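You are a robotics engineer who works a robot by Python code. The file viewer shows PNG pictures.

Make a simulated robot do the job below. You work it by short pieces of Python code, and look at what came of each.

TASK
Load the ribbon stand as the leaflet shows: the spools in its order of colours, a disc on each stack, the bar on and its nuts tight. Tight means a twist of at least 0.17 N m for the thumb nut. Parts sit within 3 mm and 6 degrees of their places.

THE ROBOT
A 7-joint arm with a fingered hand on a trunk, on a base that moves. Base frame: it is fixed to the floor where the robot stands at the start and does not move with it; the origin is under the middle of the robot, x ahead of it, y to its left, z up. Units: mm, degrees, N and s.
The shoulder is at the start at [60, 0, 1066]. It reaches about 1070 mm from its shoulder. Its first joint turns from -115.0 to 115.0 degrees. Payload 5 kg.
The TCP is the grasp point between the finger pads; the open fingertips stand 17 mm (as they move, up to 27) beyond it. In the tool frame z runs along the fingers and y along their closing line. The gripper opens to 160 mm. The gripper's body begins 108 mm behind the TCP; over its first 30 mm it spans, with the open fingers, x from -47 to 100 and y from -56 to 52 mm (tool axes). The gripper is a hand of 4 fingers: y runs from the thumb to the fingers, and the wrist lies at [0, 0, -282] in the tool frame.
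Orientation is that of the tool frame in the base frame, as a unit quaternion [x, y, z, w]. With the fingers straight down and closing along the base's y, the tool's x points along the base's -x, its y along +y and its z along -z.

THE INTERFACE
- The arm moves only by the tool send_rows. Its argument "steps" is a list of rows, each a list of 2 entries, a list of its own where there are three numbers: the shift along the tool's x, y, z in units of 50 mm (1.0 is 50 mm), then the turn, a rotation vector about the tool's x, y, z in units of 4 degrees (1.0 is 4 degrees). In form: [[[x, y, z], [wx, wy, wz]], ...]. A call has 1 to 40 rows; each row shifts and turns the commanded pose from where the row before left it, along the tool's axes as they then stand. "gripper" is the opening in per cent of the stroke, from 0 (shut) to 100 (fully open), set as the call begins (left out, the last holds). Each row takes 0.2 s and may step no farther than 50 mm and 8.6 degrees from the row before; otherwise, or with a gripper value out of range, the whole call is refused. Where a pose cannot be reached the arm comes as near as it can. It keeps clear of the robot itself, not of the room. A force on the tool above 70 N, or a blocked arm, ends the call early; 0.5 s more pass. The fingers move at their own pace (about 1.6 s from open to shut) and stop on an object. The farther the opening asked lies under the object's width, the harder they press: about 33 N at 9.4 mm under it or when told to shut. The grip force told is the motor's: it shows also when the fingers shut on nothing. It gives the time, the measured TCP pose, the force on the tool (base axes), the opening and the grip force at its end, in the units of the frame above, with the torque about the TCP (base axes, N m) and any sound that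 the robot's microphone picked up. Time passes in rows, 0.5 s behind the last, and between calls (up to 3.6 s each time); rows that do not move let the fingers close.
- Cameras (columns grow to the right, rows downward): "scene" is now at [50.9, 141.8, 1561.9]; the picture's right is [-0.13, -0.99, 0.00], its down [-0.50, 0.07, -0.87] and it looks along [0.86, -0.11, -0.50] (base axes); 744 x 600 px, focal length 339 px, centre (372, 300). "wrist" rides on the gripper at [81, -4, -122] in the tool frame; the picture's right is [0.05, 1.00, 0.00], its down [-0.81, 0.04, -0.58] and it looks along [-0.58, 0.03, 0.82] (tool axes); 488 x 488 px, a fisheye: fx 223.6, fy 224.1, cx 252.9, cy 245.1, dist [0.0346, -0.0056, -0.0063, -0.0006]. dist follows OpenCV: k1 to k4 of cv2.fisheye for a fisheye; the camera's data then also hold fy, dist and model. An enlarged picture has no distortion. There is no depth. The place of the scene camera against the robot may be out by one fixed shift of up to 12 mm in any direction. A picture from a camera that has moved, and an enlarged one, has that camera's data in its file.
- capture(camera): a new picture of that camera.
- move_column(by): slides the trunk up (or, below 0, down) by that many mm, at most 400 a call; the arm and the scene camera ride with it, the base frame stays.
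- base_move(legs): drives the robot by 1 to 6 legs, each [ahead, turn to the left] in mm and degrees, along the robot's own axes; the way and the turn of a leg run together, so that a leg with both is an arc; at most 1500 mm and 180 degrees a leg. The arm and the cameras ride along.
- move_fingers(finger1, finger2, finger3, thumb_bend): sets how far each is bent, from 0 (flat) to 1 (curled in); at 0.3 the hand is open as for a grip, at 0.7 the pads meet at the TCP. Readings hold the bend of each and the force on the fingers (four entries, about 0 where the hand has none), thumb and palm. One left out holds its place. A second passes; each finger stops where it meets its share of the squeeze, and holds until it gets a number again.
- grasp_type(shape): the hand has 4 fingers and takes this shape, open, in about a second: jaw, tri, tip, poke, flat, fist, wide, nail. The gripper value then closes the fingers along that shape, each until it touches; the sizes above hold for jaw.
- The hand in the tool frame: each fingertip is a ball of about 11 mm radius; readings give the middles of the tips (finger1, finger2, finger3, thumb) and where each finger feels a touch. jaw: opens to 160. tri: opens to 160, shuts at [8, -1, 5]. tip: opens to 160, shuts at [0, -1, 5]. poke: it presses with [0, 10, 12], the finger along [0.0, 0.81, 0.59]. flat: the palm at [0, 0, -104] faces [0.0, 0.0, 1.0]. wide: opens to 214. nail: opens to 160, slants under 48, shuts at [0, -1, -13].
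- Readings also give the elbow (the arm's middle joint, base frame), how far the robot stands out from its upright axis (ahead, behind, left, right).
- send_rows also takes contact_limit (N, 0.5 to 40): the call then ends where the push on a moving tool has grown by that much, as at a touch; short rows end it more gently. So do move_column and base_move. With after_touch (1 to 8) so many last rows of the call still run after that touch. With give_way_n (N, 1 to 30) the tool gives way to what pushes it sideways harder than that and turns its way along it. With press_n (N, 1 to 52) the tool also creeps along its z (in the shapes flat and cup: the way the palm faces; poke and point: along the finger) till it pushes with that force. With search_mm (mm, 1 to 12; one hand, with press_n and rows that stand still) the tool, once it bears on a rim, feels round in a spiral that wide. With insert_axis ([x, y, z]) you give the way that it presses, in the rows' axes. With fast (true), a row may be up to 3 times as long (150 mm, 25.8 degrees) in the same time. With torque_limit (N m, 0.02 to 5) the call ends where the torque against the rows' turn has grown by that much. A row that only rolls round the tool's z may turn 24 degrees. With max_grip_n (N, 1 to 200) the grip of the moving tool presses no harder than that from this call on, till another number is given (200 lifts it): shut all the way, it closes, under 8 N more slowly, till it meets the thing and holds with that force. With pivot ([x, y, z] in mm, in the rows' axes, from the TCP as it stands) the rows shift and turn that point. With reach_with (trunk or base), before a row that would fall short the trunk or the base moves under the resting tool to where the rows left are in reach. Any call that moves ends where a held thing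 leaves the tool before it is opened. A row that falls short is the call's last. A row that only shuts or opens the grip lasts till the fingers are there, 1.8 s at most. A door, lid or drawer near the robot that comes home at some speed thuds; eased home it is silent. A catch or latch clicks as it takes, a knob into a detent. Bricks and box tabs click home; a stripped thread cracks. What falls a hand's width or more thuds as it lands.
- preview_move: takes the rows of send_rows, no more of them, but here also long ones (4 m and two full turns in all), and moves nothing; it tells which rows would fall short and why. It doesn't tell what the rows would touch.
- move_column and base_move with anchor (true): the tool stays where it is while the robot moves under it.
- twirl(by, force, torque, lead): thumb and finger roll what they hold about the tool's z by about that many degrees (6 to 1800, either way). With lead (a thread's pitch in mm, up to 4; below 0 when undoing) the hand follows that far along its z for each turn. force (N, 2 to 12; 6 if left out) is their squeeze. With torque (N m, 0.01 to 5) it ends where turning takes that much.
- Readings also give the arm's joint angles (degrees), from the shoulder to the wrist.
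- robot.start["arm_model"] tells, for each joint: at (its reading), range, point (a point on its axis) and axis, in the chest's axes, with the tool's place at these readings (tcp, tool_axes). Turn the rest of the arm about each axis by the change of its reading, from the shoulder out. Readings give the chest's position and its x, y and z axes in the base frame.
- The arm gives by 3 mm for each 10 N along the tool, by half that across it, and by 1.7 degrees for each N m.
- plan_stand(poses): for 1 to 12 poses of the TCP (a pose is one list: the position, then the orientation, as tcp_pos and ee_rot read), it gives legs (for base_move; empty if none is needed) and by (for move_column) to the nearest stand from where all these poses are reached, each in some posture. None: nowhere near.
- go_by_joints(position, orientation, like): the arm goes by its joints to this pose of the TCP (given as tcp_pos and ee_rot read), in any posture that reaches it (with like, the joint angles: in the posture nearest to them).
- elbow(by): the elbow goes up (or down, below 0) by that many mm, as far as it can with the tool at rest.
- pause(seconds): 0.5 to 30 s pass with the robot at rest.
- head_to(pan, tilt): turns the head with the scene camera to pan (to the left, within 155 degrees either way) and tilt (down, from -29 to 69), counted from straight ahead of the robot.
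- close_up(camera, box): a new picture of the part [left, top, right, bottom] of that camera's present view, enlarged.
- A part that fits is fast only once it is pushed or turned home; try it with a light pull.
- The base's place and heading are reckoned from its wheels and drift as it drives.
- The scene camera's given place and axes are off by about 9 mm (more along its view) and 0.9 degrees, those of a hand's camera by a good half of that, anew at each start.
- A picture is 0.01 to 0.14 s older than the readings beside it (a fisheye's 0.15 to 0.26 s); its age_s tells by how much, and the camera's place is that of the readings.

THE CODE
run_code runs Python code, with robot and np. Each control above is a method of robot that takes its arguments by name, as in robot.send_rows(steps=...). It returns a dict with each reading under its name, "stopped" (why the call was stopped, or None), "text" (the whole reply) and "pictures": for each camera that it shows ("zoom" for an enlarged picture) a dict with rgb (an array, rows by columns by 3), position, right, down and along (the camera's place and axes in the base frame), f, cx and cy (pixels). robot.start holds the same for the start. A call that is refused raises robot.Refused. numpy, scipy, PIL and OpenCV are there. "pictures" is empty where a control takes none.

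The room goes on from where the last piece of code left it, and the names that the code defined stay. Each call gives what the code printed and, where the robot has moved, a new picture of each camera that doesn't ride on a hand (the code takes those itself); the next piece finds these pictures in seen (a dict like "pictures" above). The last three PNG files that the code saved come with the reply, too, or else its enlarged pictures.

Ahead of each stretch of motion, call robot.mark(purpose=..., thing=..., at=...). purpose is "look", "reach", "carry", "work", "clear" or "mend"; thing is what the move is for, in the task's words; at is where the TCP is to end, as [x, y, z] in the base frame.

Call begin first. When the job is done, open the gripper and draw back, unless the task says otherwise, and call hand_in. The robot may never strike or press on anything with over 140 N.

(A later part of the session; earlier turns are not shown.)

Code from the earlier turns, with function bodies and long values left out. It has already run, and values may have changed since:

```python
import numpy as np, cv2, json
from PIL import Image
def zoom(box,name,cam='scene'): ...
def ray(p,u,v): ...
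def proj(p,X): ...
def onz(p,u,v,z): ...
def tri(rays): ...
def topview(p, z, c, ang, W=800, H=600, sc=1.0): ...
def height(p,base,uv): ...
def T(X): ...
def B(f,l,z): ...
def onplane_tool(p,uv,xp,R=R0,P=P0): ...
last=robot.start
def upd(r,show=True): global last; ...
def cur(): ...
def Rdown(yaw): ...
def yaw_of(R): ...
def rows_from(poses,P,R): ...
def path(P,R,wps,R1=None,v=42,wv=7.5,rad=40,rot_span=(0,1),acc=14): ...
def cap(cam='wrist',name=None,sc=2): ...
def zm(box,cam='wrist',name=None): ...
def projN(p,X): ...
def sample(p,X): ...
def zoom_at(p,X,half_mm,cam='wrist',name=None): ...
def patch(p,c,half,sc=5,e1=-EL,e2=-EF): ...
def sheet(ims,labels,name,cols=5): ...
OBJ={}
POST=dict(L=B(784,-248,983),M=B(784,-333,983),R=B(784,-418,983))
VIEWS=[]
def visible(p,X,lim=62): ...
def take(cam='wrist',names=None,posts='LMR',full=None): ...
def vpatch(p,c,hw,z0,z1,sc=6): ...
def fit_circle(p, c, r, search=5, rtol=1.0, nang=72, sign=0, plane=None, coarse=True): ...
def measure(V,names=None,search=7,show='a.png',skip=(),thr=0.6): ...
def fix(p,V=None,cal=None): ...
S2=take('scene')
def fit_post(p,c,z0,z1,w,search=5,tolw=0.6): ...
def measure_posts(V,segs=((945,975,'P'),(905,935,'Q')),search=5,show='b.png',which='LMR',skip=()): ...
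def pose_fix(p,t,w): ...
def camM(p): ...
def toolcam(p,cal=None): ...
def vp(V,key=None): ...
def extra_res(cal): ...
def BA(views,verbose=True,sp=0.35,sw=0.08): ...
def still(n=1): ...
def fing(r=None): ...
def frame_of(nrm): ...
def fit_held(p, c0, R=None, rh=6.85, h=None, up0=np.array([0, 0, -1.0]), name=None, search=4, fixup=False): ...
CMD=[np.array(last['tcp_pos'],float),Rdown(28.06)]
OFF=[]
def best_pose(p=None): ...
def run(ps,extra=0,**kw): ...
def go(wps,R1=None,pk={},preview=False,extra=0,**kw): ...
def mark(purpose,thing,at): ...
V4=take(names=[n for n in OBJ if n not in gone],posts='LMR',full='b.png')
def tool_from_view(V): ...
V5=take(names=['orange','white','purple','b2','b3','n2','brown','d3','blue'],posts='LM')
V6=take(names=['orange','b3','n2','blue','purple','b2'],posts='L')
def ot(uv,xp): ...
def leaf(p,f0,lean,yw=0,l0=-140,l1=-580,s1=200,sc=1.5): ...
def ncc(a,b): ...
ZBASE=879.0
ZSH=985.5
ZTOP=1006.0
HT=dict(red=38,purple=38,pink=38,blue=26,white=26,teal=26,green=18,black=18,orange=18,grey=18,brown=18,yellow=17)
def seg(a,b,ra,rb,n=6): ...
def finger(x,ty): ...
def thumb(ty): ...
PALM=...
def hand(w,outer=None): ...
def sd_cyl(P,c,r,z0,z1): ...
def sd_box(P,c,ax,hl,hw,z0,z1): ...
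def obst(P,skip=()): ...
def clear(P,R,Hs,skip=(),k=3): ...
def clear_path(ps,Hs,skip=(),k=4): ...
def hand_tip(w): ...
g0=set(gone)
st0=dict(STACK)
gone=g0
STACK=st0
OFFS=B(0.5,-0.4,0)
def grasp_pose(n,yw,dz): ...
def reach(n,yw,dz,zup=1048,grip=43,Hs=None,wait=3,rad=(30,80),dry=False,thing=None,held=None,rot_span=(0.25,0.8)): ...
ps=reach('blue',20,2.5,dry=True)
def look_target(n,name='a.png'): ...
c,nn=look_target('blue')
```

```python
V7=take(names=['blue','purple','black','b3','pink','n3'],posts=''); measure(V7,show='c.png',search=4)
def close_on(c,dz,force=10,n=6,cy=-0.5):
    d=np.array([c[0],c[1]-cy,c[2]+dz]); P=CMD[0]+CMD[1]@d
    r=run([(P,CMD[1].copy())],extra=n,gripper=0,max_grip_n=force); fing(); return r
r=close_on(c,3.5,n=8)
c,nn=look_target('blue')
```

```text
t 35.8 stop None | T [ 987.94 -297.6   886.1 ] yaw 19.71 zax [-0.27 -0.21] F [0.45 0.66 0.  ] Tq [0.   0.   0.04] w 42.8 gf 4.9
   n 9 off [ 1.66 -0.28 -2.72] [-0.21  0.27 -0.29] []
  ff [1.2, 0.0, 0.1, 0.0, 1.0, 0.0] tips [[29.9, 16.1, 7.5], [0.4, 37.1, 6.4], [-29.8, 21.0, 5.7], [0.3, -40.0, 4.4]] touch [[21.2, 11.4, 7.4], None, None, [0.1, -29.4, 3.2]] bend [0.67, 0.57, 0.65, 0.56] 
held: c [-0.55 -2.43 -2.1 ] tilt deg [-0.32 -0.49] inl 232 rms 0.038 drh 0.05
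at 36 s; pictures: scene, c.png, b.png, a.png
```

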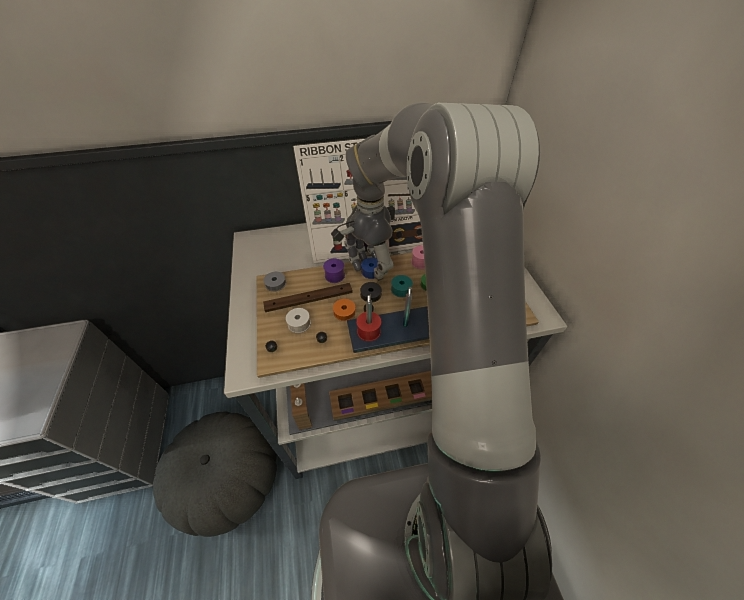

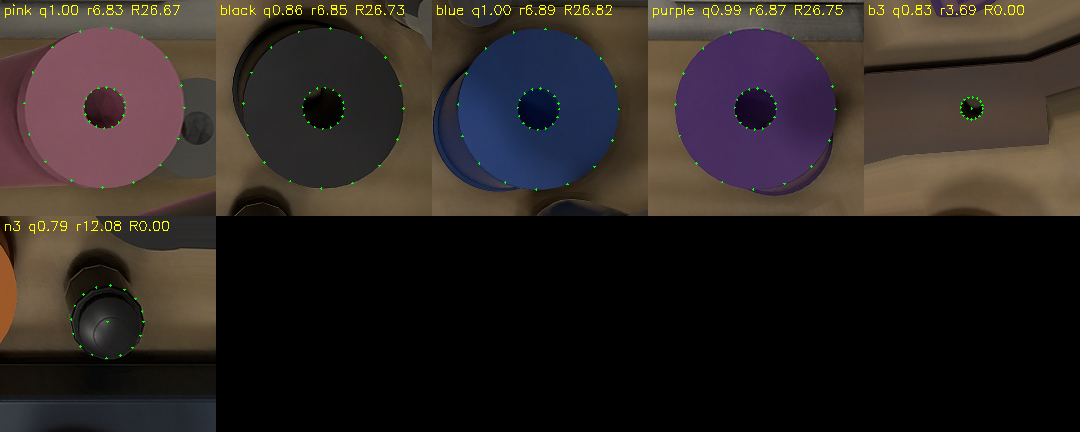

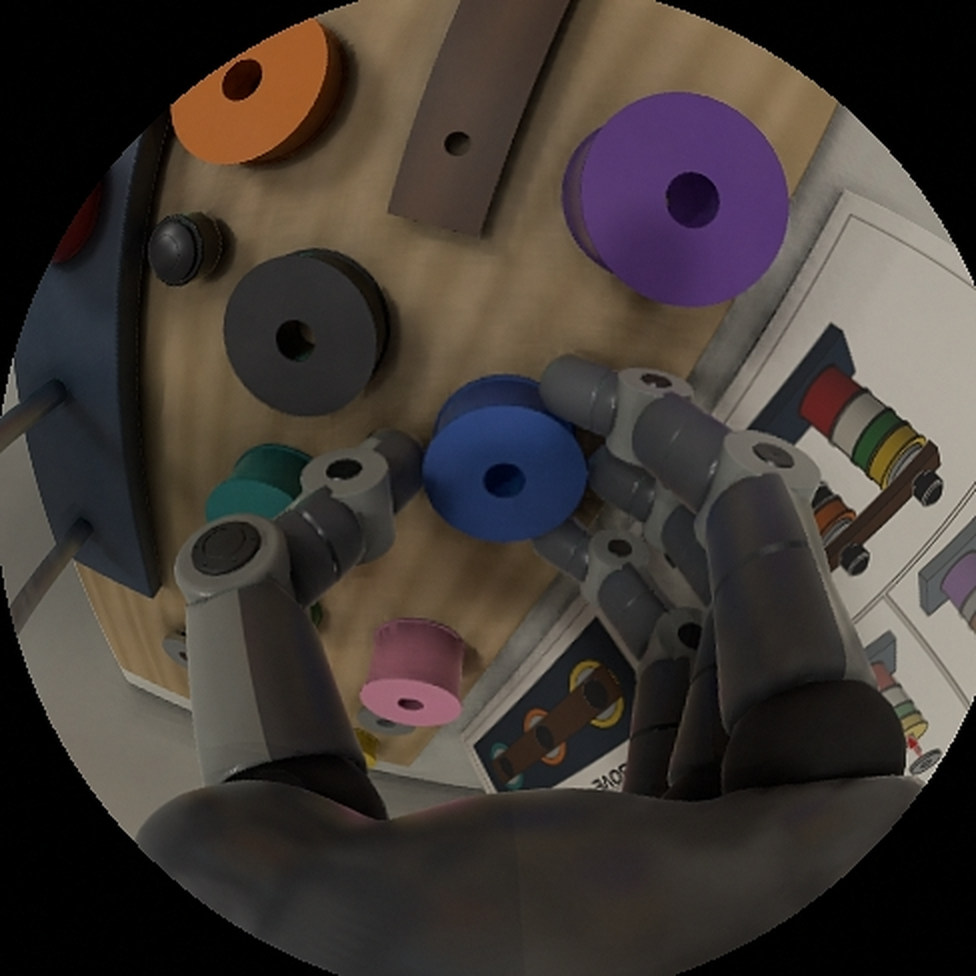

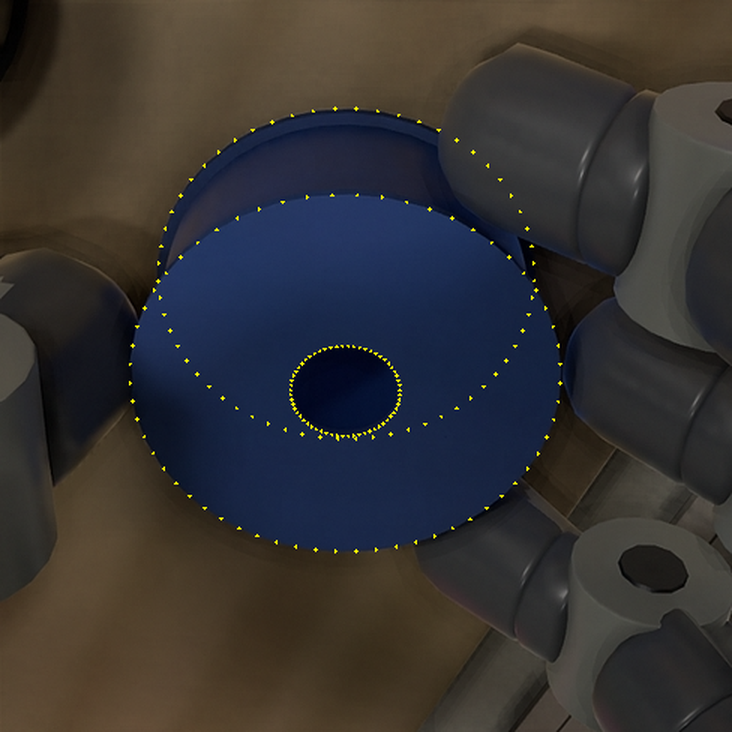

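```python
V7['m'].pop('n3',None)
BA(VIEWS,verbose=False,sp=0.6)
for V,cm in ((V4,(788.08,-250.69,1050)),(V5,(789.23,-250.57,1019.7)),(V6,(787.63,-248.77,912.8))):
    V['cmd']=B(*cm); print(T(tool_from_view(V)[0]-V['cmd']),T(tool_from_view(V)[0]-V['tcp']))
def spool_spheres(c,h,r=27):
    t=np.arange(0,6.28,0.4); 
    return np.array([[c[0]+(r-3)*np.cos(a),c[1]+(r-3)*np.sin(a),c[2]+z,3] for a in t for z in (3,h-3)])
def carry(n,pn,c,h,off,yw=0,gap=4,wait=2,zup=None,Hs=None,rad=(70,16),dry=False,rot_span=(0.25,0.8),thing=None,r_=27):
    R=Rdown(yw); low=c[2]+h
    E=POST[pn]-R@np.array([c[0],c[1],0])-off; E[2]=ZSH+gap+low-off[2]
    zup=zup or ZTOP+low+30; P=CMD[0]
    ps=path(P,CMD[1],[[P[0],P[1],zup],[E[0],E[1],zup],[E[0],E[1],ZTOP+low+8]],R,rad=list(rad),rot_span=rot_span,acc=12)
    z0=ps[-1][0][2]; k=3
    ps+=[(np.array([E[0],E[1],z0+(E[2]-z0)*f]),R) for f in (0.35,0.7,0.92,1,1)]
    Hs=np.r_[hand(52,17) if Hs is None else Hs,spool_spheres(c,h,r_)]
    cl=clear_path(ps[1:],Hs,(n,'board')); print('clear',cl)
    if dry: return ps
    assert cl[0][0]>1.5
    ps=[(CMD[0].copy(),CMD[1].copy())]*wait+ps
    mark('carry',thing or '%s spool onto the %s post'%(n,dict(L='left',M='middle',R='right')[pn]),[E[0],E[1],STACK[pn]+low])
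    r=run(ps); fing(); gone.add(n); return r
r=carry('blue','M',np.array([-0.4,-1.5,-2.5]),26,B(1.0,-1.0,0))
def assess(n,pn,h,names,c0=np.array([0,-1,-3.]),R=None,segs=None,ba=True,show=True):
    V=take(names=names,posts=pn,full='b.png' if show else None); V['cmd']=CMD[0].copy(); measure(V,show='c.png' if show else None,search=3,thr=0.75)
    V['hz']=zoom_at(toolcam(V['p']),[0,0,2],44)
    if segs: measure_posts(V,segs=segs,search=2.5,show=None,which=pn); print({k:round(m['w'],2) for k,m in V['pm'].items()})
    BA(VIEWS,verbose=False,sp=0.6)
    c,nn=fit_held(toolcam(V['hz']),c0,h=h,R=R,name='a.png')
    P,Rt=tool_from_view(V); top=P+Rt@c; up=Rt@nn; bot=top-h*up; e=bot-POST[pn]
    print('seen',list(V['m']),'tool-cmd',T(P-CMD[0]),'tool-read',T(P-V['tcp'])); print('bottom z %.1f err f,l'%bot[2],T(e)[:2],'top err',T(top-POST[pn])[:2],'tilt',np.degrees(T(up)[:2]))
    e[2]=0; return V,c,e,bot[2]
V8,c,e,zb_=assess('blue','M',26,['orange','white','purple','b2','b3','n2','brown','d3','black','n3','d2'],segs=((884,905,'Q'),))
```

```text
rms 0.57 cal [-2.49  0.58 -0.73] [-0.16  0.27  0.23] sd [0.55 0.48 1.25 0.07 0.08 0.11] R [26.83 20.9 ]
big []
L [ 788.2 -250.8  983. ] [0.79 0.56]
M [ 787.68 -335.39  983.  ] [0.82 0.55]
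R [ 787.57 -420.3   983.  ] [0.83 0.57]
[-0.4   0.08  0.16] [ 0.77 -0.49 -0.04]
[ 0.85 -1.6  -0.14] [ 1.09 -0.13 -0.14]
[ 1.21 -0.34 -0.16] [-0.16 -0.1  -0.16]
clear [(15.0, 'postM'), (15.6, 'black'), (19.3, 'purple'), (26.0, 'teal')]
t 39.8 stop None | T [ 787.65 -333.65 1013.1 ] yaw -0.09 zax [-0.46 -0.11] F [ 0.55 -0.26  0.3 ] Tq [-0.07  0.05  0.02] w 38.3 gf 7.3
   n 19 off [-0.53  0.34  0.1 ] [-0.11  0.46 -0.09] []
  ff [2.7, 1.3, 3.5, 0.1, 6.6, 0.1] tips [[29.6, 14.8, 5.6], [0.3, 35.3, 6.1], [-29.7, 18.4, 7.8], [-0.6, -37.5, 3.8]] touch [[22.1, 11.3, 6.5], [-0.1, 25.9, 5.8], [-23.2, 13.8, 6.2], [-0.5, -27.9, 3.3]] bend [0.68, 0.58, 0.66, 0.57] 
{('M', 884): np.float64(11.78)}
rms 0.57 cal [-2.58  0.6  -1.16] [-0.15  0.27  0.24] sd [0.54 0.48 1.23 0.06 0.08 0.1 ] R [26.85 20.91]
big [('1 purple R', -3.1)]
L [ 787.91 -250.62  983.  ] [0.76 0.55]
M [ 787.51 -335.31  983.  ] [0.77 0.54]
R [ 787.25 -420.15  983.  ] [0.8  0.56]
held: c [-0.76 -1.83 -2.17] tilt deg [-0.75 -0.38] inl 210 rms 0.041 drh 0.06
seen ['brown', 'orange', 'purple', 'd3', 'b3', 'n2', 'n3'] tool-cmd [-0.07 -1.43  0.49] tool-read [ 0.46 -1.77  0.39]
bottom z 989.7 err f,l [-1.19 -0.54] top err [-1.22 -0.86] tilt [-0.08 -0.7 ]
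at 40 s; pictures: scene, b.png, c.png, a.png
```

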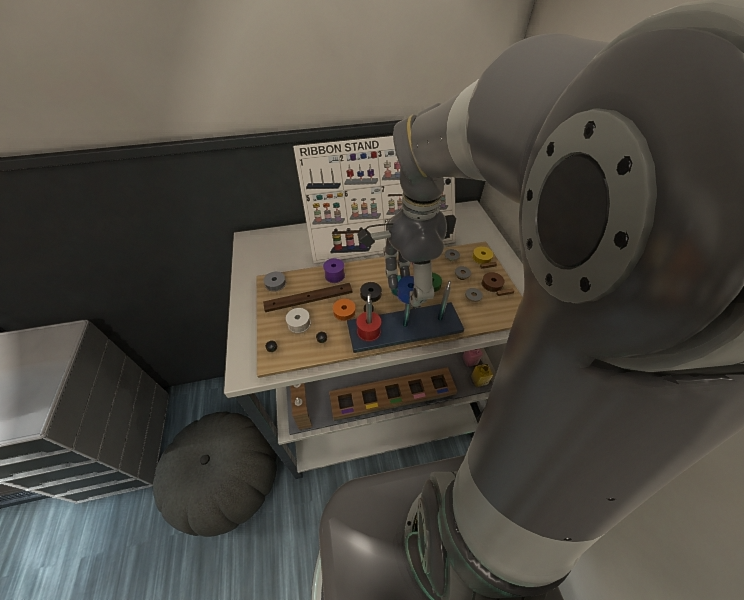

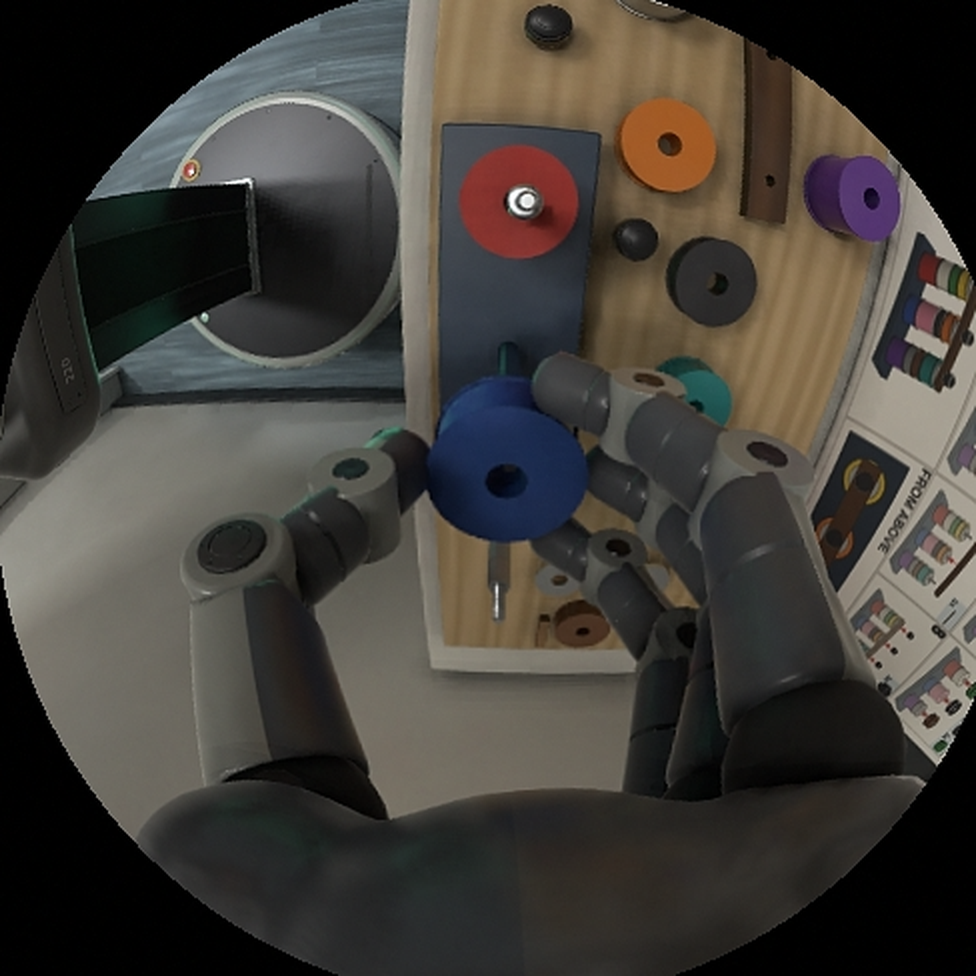

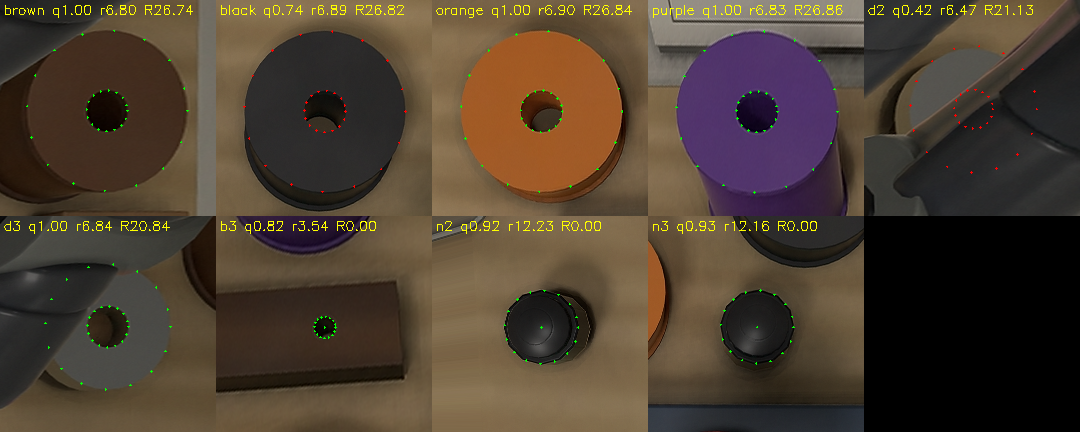

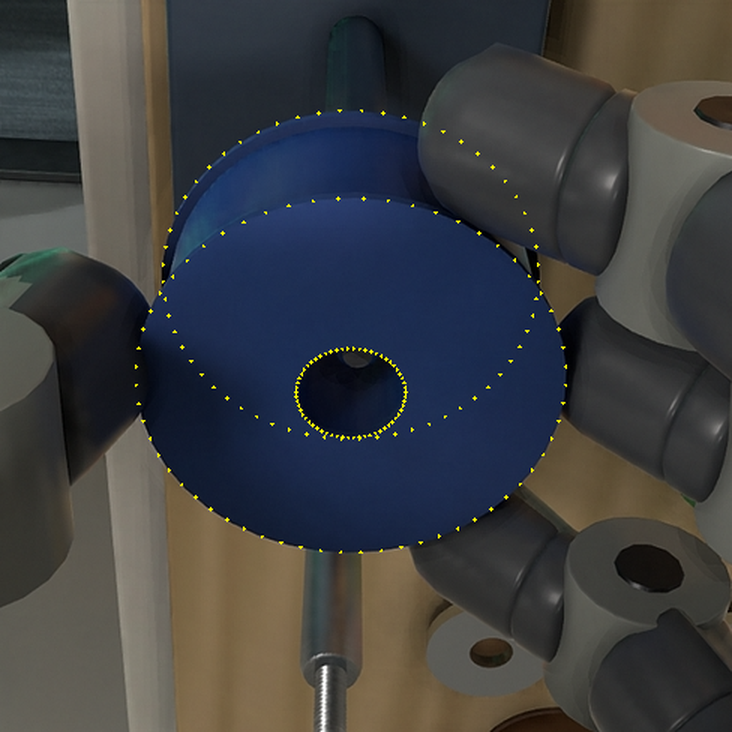

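```python
def slide(e,zend,drift=(-0.5,-0.4),lim=5,first=2.0):
    A=CMD[0]-e; R=CMD[1].copy(); z0=CMD[0][2]
    zs=list(np.arange(z0-first-2,zend+2,-5.0))+[zend]
    ps=[(np.array([A[0],A[1],z0-first*0.3]),R),(np.array([A[0],A[1],z0-first]),R)]
    for z in zs: ps.append((np.array([A[0],A[1],z])+B(drift[0],drift[1],0)*(z0-z)/100,R))
    rows=rows_from(ps,*CMD)
    r=upd(robot.send_rows(steps=rows,contact_limit=lim)); P2,R2=cur()
    if r['stopped'] is None: CMD[0]=ps[-1][0]
    else:
        zz=np.array([p[2] for p,_ in ps])[::-1]; CMD[0]=np.array([np.interp(P2[2],zz,np.array([p[j] for p,_ in ps])[::-1]) for j in (0,1)]+[P2[2]])
    print('   off',T(P2-CMD[0])); fing(); return r
r=slide(B(-1.1,-0.7,0),906.5)
w=cap('wrist','b.png'); z=zoom_at(toolcam(w),[0,0,2],44); c,nn=fit_held(toolcam(z),c,h=26,name='a.png')
```

```text
t 44.9 stop None | T [ 789.6  -332.92  905.9 ] yaw -0.09 zax [-0.51 -0.01] F [ 0.32 -0.95 -0.5 ] Tq [ 0.01  0.03 -0.02] w 38.2 gf 6.7
   off [ 0.85  0.79 -0.6 ]
  ff [2.2, 1.4, 4.0, 0.1, 5.9, 0.0] tips [[29.6, 15.7, 6.6], [0.3, 35.3, 6.1], [-29.7, 18.4, 7.8], [-0.6, -37.5, 3.8]] touch [[23.0, 11.0, 6.6], [0.4, 26.4, 5.8], [-23.4, 13.8, 7.0], [-0.5, -27.9, 3.7]] bend [0.67, 0.58, 0.66, 0.57] 
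held: c [-0.64 -1.73 -1.94] tilt deg [0.1  0.02] inl 177 rms 0.044 drh 0.03
at 45 s; pictures: scene, b.png, a.png
```

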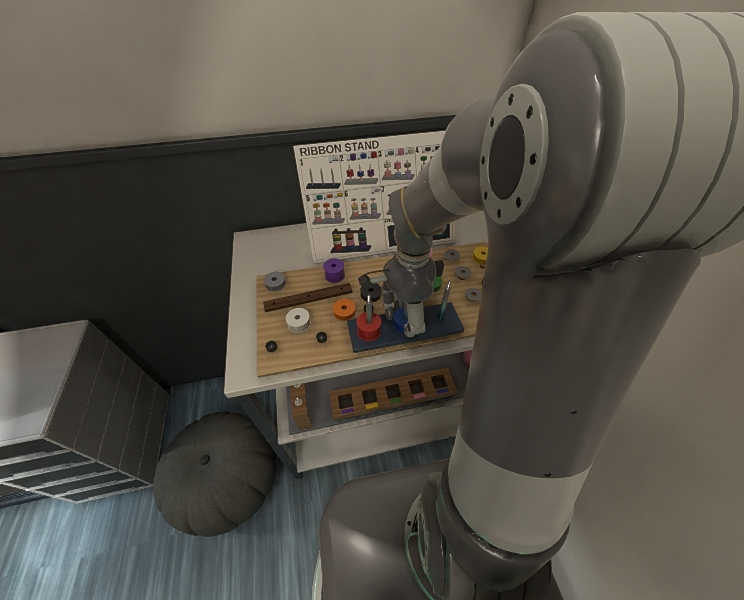

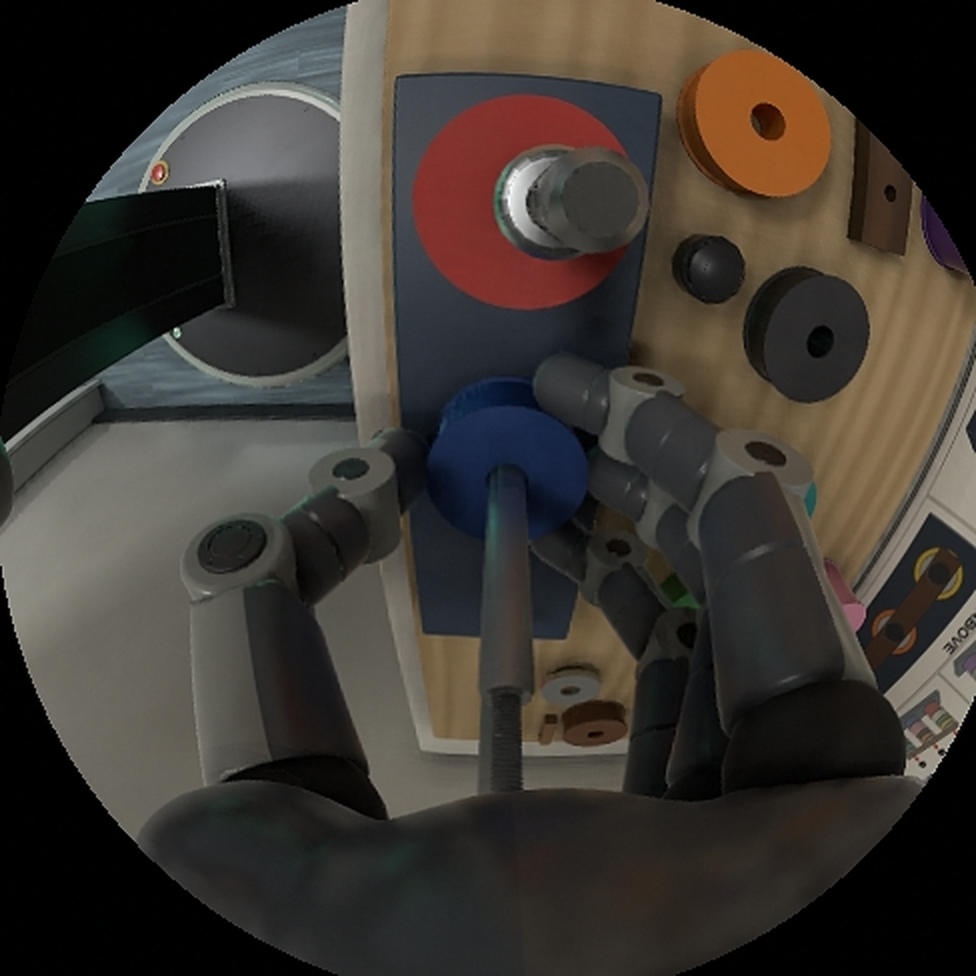

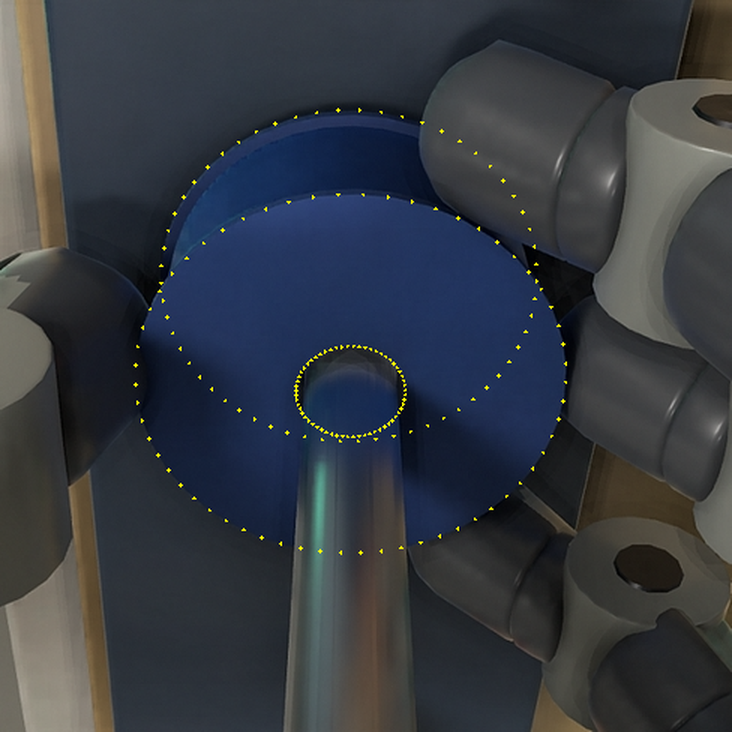

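```python
STACK['M']=ZBASE+26
V7['cmd']=OFF[-3][0]; V7['cmd']=B(*V7['cmd']); o7=tool_from_view(V7)[0]-V7['cmd']; print(T(V7['cmd']),T(o7))
def off_at(X):
    f=T(X)[0]; t=(f-788)/200; return B(0.4,-0.9,0)*(1-t)+o7*t
def grasp_pose(n,yw,dz):
    R=Rdown(yw); X=OBJ[n]['X']; return X+R[:,1]*0.8+[0,0,-dz]-off_at(X),R
r=reach('purple',0,5); fing()
c,nn=look_target('purple')
```

```text
[ 988.47 -298.78  887.36] [ 2.23 -1.38 -2.06]
clear [(5.6, 'purple'), (5.8, 'stackM'), (8.2, 'postM'), (8.5, 'bar')]
t 49.9 stop None | T [ 991.49 -199.32  898.6 ] yaw -0.09 zax [-0.46 -0.11] F [-0.28 -0.41 -0.7 ] Tq [-0.01 -0.03 -0.01] w 69.2 gf 0.1
   n 18 off [ 0.55  0.74 -1.03] [-0.11  0.46 -0.09] []
  ff [0.0, 0.0, 0.0, 0.1, 0.1, 0.0] tips [[30.6, 45.5, 6.2], [0.1, 44.9, 5.8], [-29.8, 45.5, 6.1], [0.2, -47.9, 4.1]] touch None bend [0.53, 0.53, 0.53, 0.53] 
held: c [ 0.3   1.73 -3.66] tilt deg [-0.45 -0.65] inl 218 rms 0.035 drh 0.06
at 50 s; pictures: scene, b.png, a.png
```

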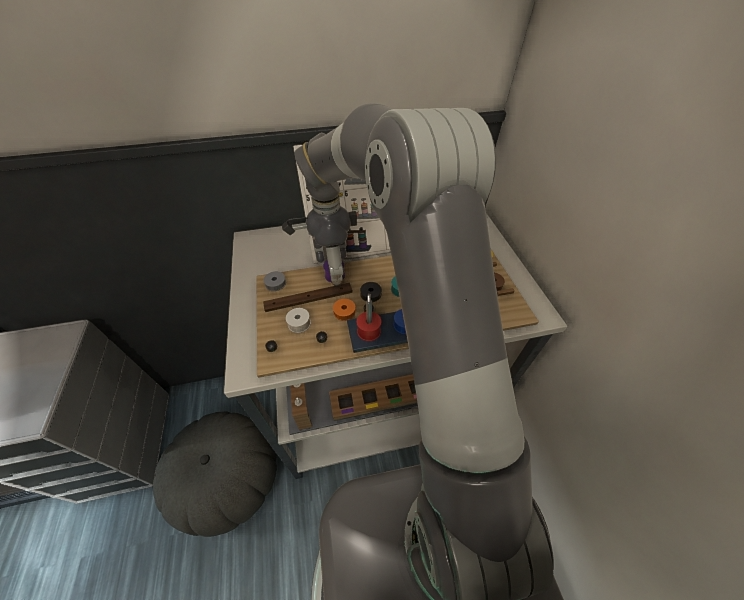

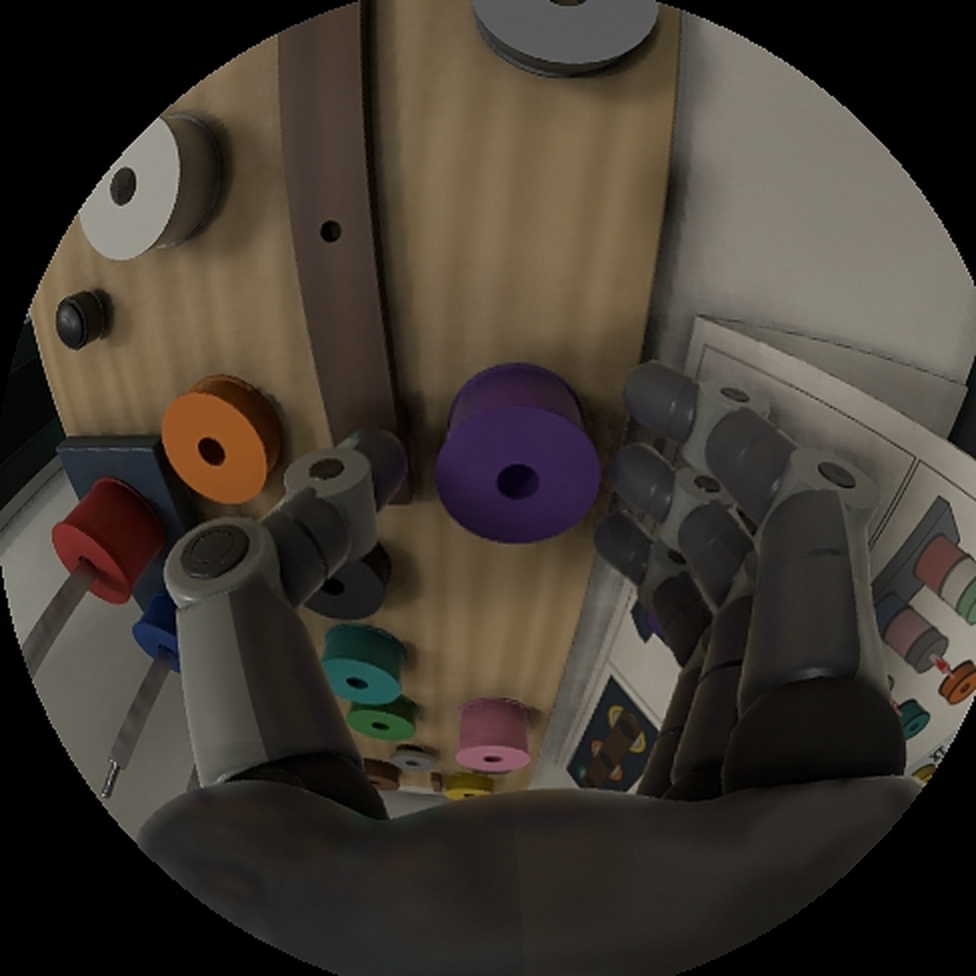

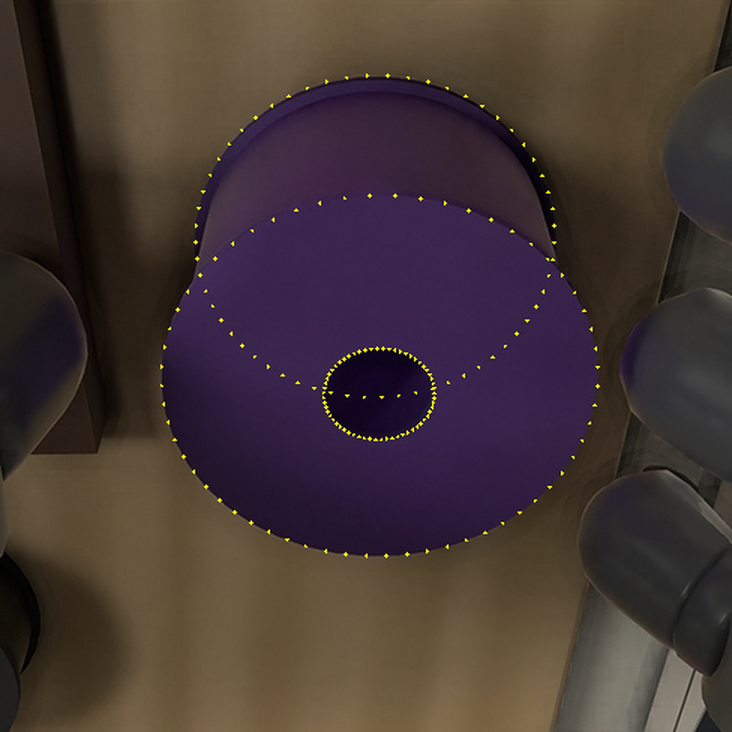

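```python
Vx=take(names=['purple','b2','orange','teal','pink','green','white'],posts=''); Vx['cmd']=CMD[0].copy(); measure(Vx,show=None,search=4,thr=0.75); print(list(Vx['m']))
r=close_on(c,4.5,n=10,cy=-1)
c,nn=look_target('purple',None)
assert last['gripper_force']>3
r=carry('purple','R',c*[1,0.7,1],38,B(0.3,-1.2,0),wait=0 if last['gripper_force']>6 else 2)
V,c,e,zb_=assess('purple','R',38,['orange','b3','brown','d3','black','n3','teal','green','d2'],segs=((884,900,'Q'),))
```

```text
['pink', 'green', 'teal', 'orange', 'white', 'purple', 'b2']
t 52.5 stop None | T [ 994.42 -199.99  896.4 ] yaw -0.19 zax [-0.2  -0.11] F [ 0.11  0.17 -0.6 ] Tq [ 0.    0.   -0.02] w 39.1 gf 6.6
   n 11 off [ 0.75 -0.24 -2.39] [-0.11  0.2  -0.19] []
  ff [3.4, 1.8, 2.9, 0.0, 8.7, 0.0] tips [[30.4, 18.8, 6.9], [-0.6, 36.1, 5.1], [-29.5, 18.2, 5.5], [0.4, -36.5, 4.4]] touch [[23.4, 13.2, 6.3], [1.3, 27.0, 6.7], [-23.4, 13.3, 6.0], [-0.4, -26.4, 4.8]] bend [0.66, 0.58, 0.66, 0.57] 
held: c [ 0.83 -1.62 -4.33] tilt deg [-0.38 -0.28] inl 222 rms 0.041 drh 0.05
clear [(15.2, 'postR'), (20.0, 'bar'), (32.0, 'leaflet'), (41.8, 'postM')]
t 56.4 stop None | T [ 787.98 -418.83 1021.8 ] yaw 0.06 zax [-0.36 -0.06] F [ 0.17 -0.11 -0.3 ] Tq [-0.01 -0.   -0.03] w 37.3 gf 7.1
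   n 19 off [-0.1   0.94 -1.37] [-0.06  0.36  0.06] []
  ff [3.7, 1.3, 2.8, 0.1, 6.7, 0.0] tips [[29.7, 18.2, 7.4], [-0.6, 36.1, 5.1], [-30.2, 17.7, 7.7], [0.0, -38.4, 4.1]] touch [[23.2, 12.1, 6.6], [0.6, 26.4, 5.9], [-22.6, 13.5, 6.9], [0.2, -27.9, 4.0]] bend [0.66, 0.57, 0.66, 0.58] 
{('R', 884): np.float64(11.9)}
rms 0.58 cal [-2.48  0.67 -0.68] [-0.13  0.29  0.22] sd [0.52 0.46 1.18 0.05 0.07 0.08] R [26.85 20.92]
big [('1 purple R', -3.1)]
L [ 788.18 -250.7   983.  ] [0.72 0.53]
M [ 787.81 -335.4   983.  ] [0.73 0.52]
R [ 787.63 -420.24  983.  ] [0.73 0.53]
held: c [ 0.43 -1.1  -3.72] tilt deg [-0.32  0.25] inl 221 rms 0.039 drh 0.05
seen ['teal', 'black', 'n3'] tool-cmd [ 0.22  0.51 -0.35] tool-read [ 0.32 -0.43  1.02]
bottom z 988.5 err f,l [-0.87  1.55] top err [-0.39  1.42] tilt [ 0.71 -0.2 ]
at 56 s; pictures: scene, b.png, c.png, a.png
```

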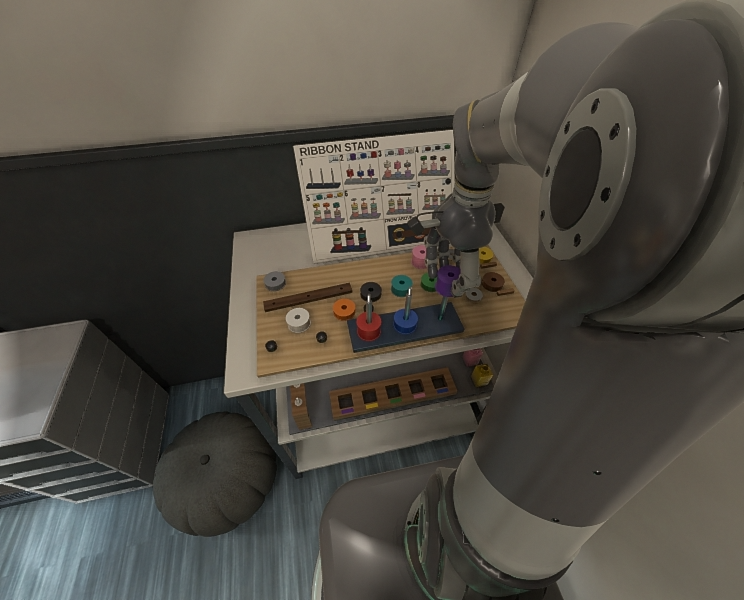

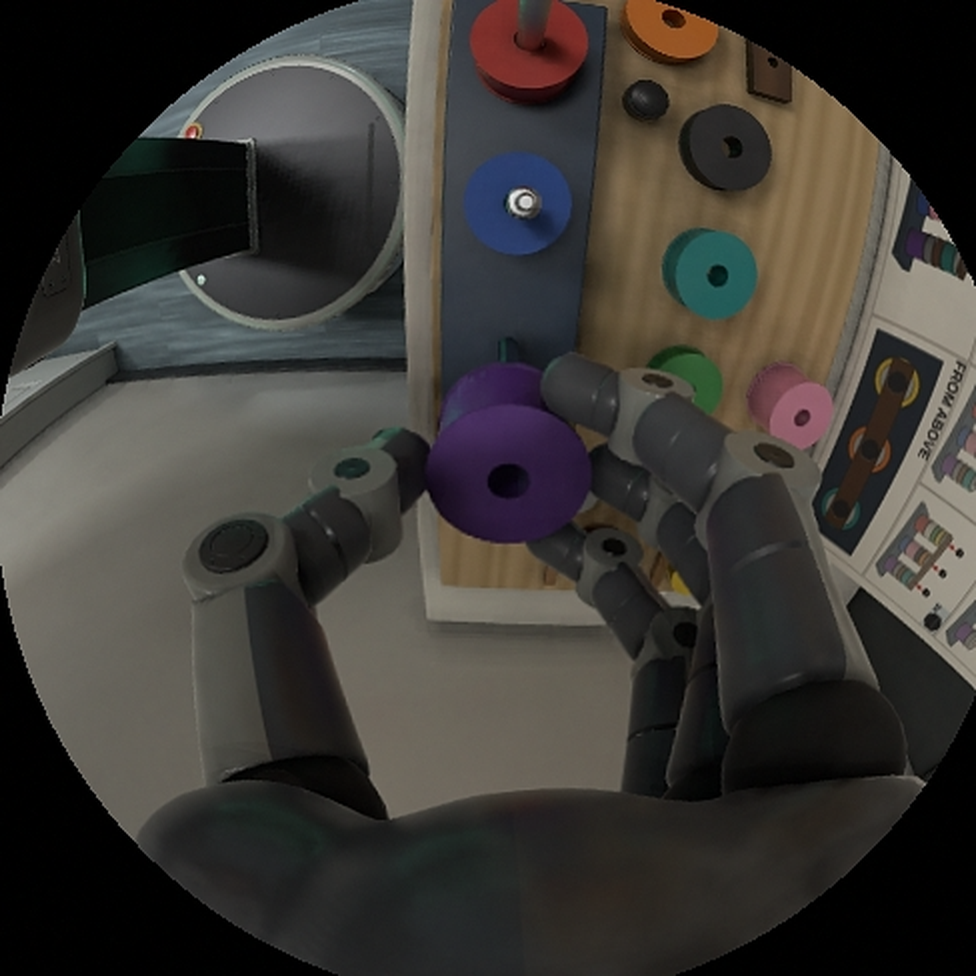

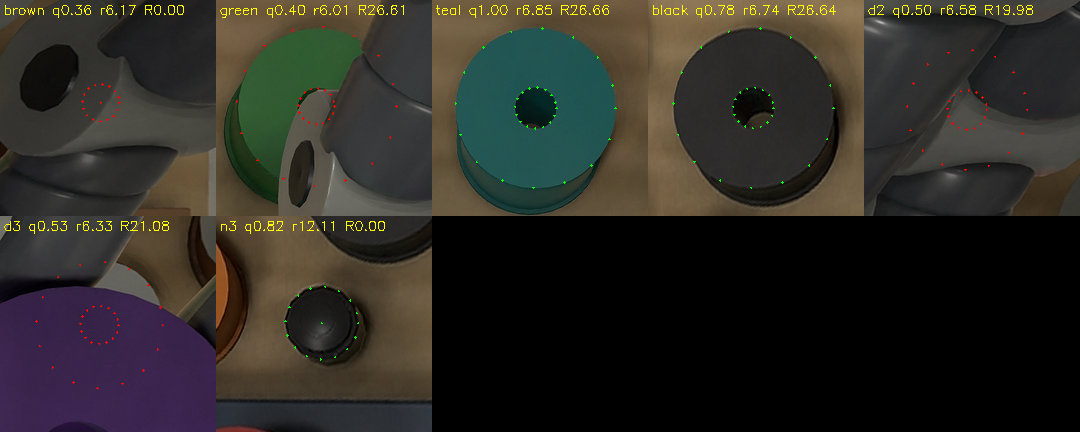

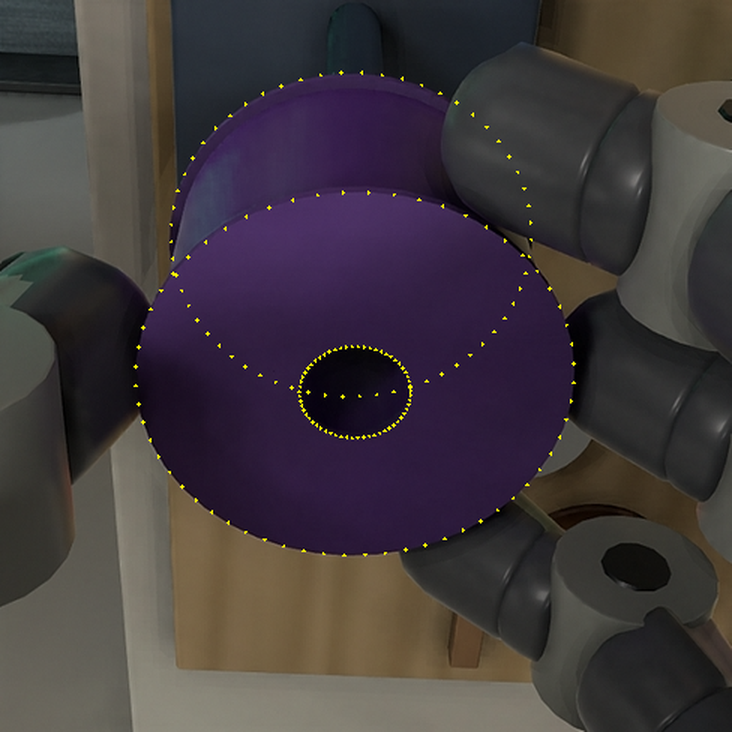

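```python
V['z']['pink']=zoom_at(V['p'],OBJ['pink']['X'],42); measure(V,names=['pink'],show=None,search=3)
zt=zoom_at(V['p'],np.r_[POST['M'][:2],ZTOP],12,name='a.png')
V['z']['tM']=zt; pt=vp(V,'tM')
for z_,r_ in ((ZTOP,2.0),(ZSH-1,5.95)):
    cc,rr,q_,e_=fit_circle(pt,np.r_[POST['M'][:2],z_],r_,1.5,0.5); print(T(cc-POST['M']),rr,q_,e_)
Image.fromarray(patch(pt,np.r_[POST['M'][:2],ZTOP],10,20)).save('b.png')
s=cap('scene'); zs_=zoom_at(s,POST['R']+[0,0,0],60,'scene')
ps_=pose_fix(zs_,S2['d'][:3],S2['d'][3:])
im,e_=vpatch(ps_,POST['R'],45,900,1060,5); 
for o in(-26.85,-6,6,26.85): im[::6,int(round((o+45)*5))]=(255,255,0)
Image.fromarray(im).save('c.png'); print(T(e_))
```

```text
[ 0.3   0.11 23.  ] 1.9675792683588025 1.0 0.034698646791092774
[0.31 0.14 1.5 ] 5.868740781913426 0.875 0.044663243666642524
[-0.52 -0.86  0.  ]
at 56 s; pictures: a.png, b.png, c.png
```

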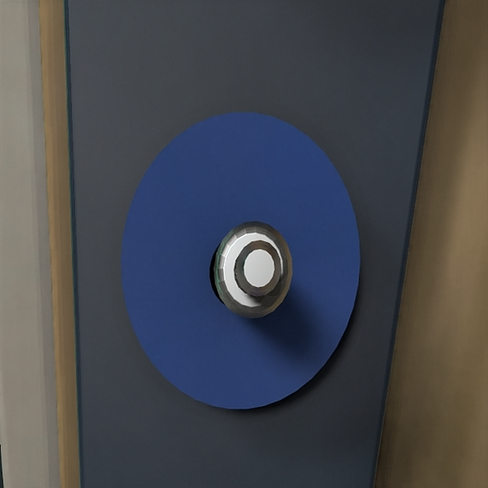

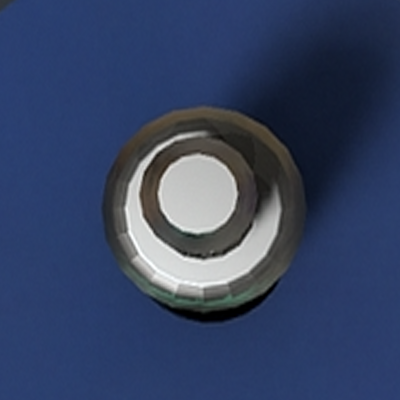

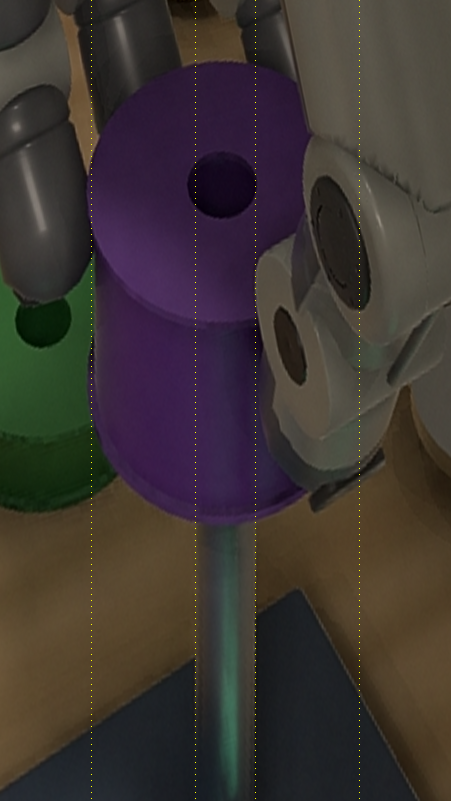

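```python
r=slide(B(-1.0,1.35,0),914.0)
w=cap('wrist','b.png'); z=zoom_at(toolcam(w),[0,0,2],44); c,nn=fit_held(toolcam(z),c,h=38,name='a.png')
```

```text
t 61.7 stop None | T [ 789.47 -421.43  913.  ] yaw 0.06 zax [-0.41 -0.21] F [ 0.42  0.44 -0.2 ] Tq [ 0.03 -0.04  0.02] w 37.3 gf 6.8
   off [ 0.93  0.13 -1.  ]
  ff [3.4, 1.8, 3.1, 0.1, 6.6, 0.0] tips [[29.7, 18.2, 7.4], [-0.6, 35.5, 5.6], [-30.4, 17.5, 6.8], [0.0, -38.4, 4.1]] touch [[22.9, 12.2, 6.6], [0.9, 25.5, 6.1], [-23.6, 13.2, 7.0], [0.1, -27.6, 4.5]] bend [0.66, 0.58, 0.66, 0.58] 
held: c [ 0.49 -1.25 -3.85] tilt deg [-0.15 -0.04] inl 182 rms 0.039 drh 0.05
at 62 s; pictures: scene, b.png, a.png
```

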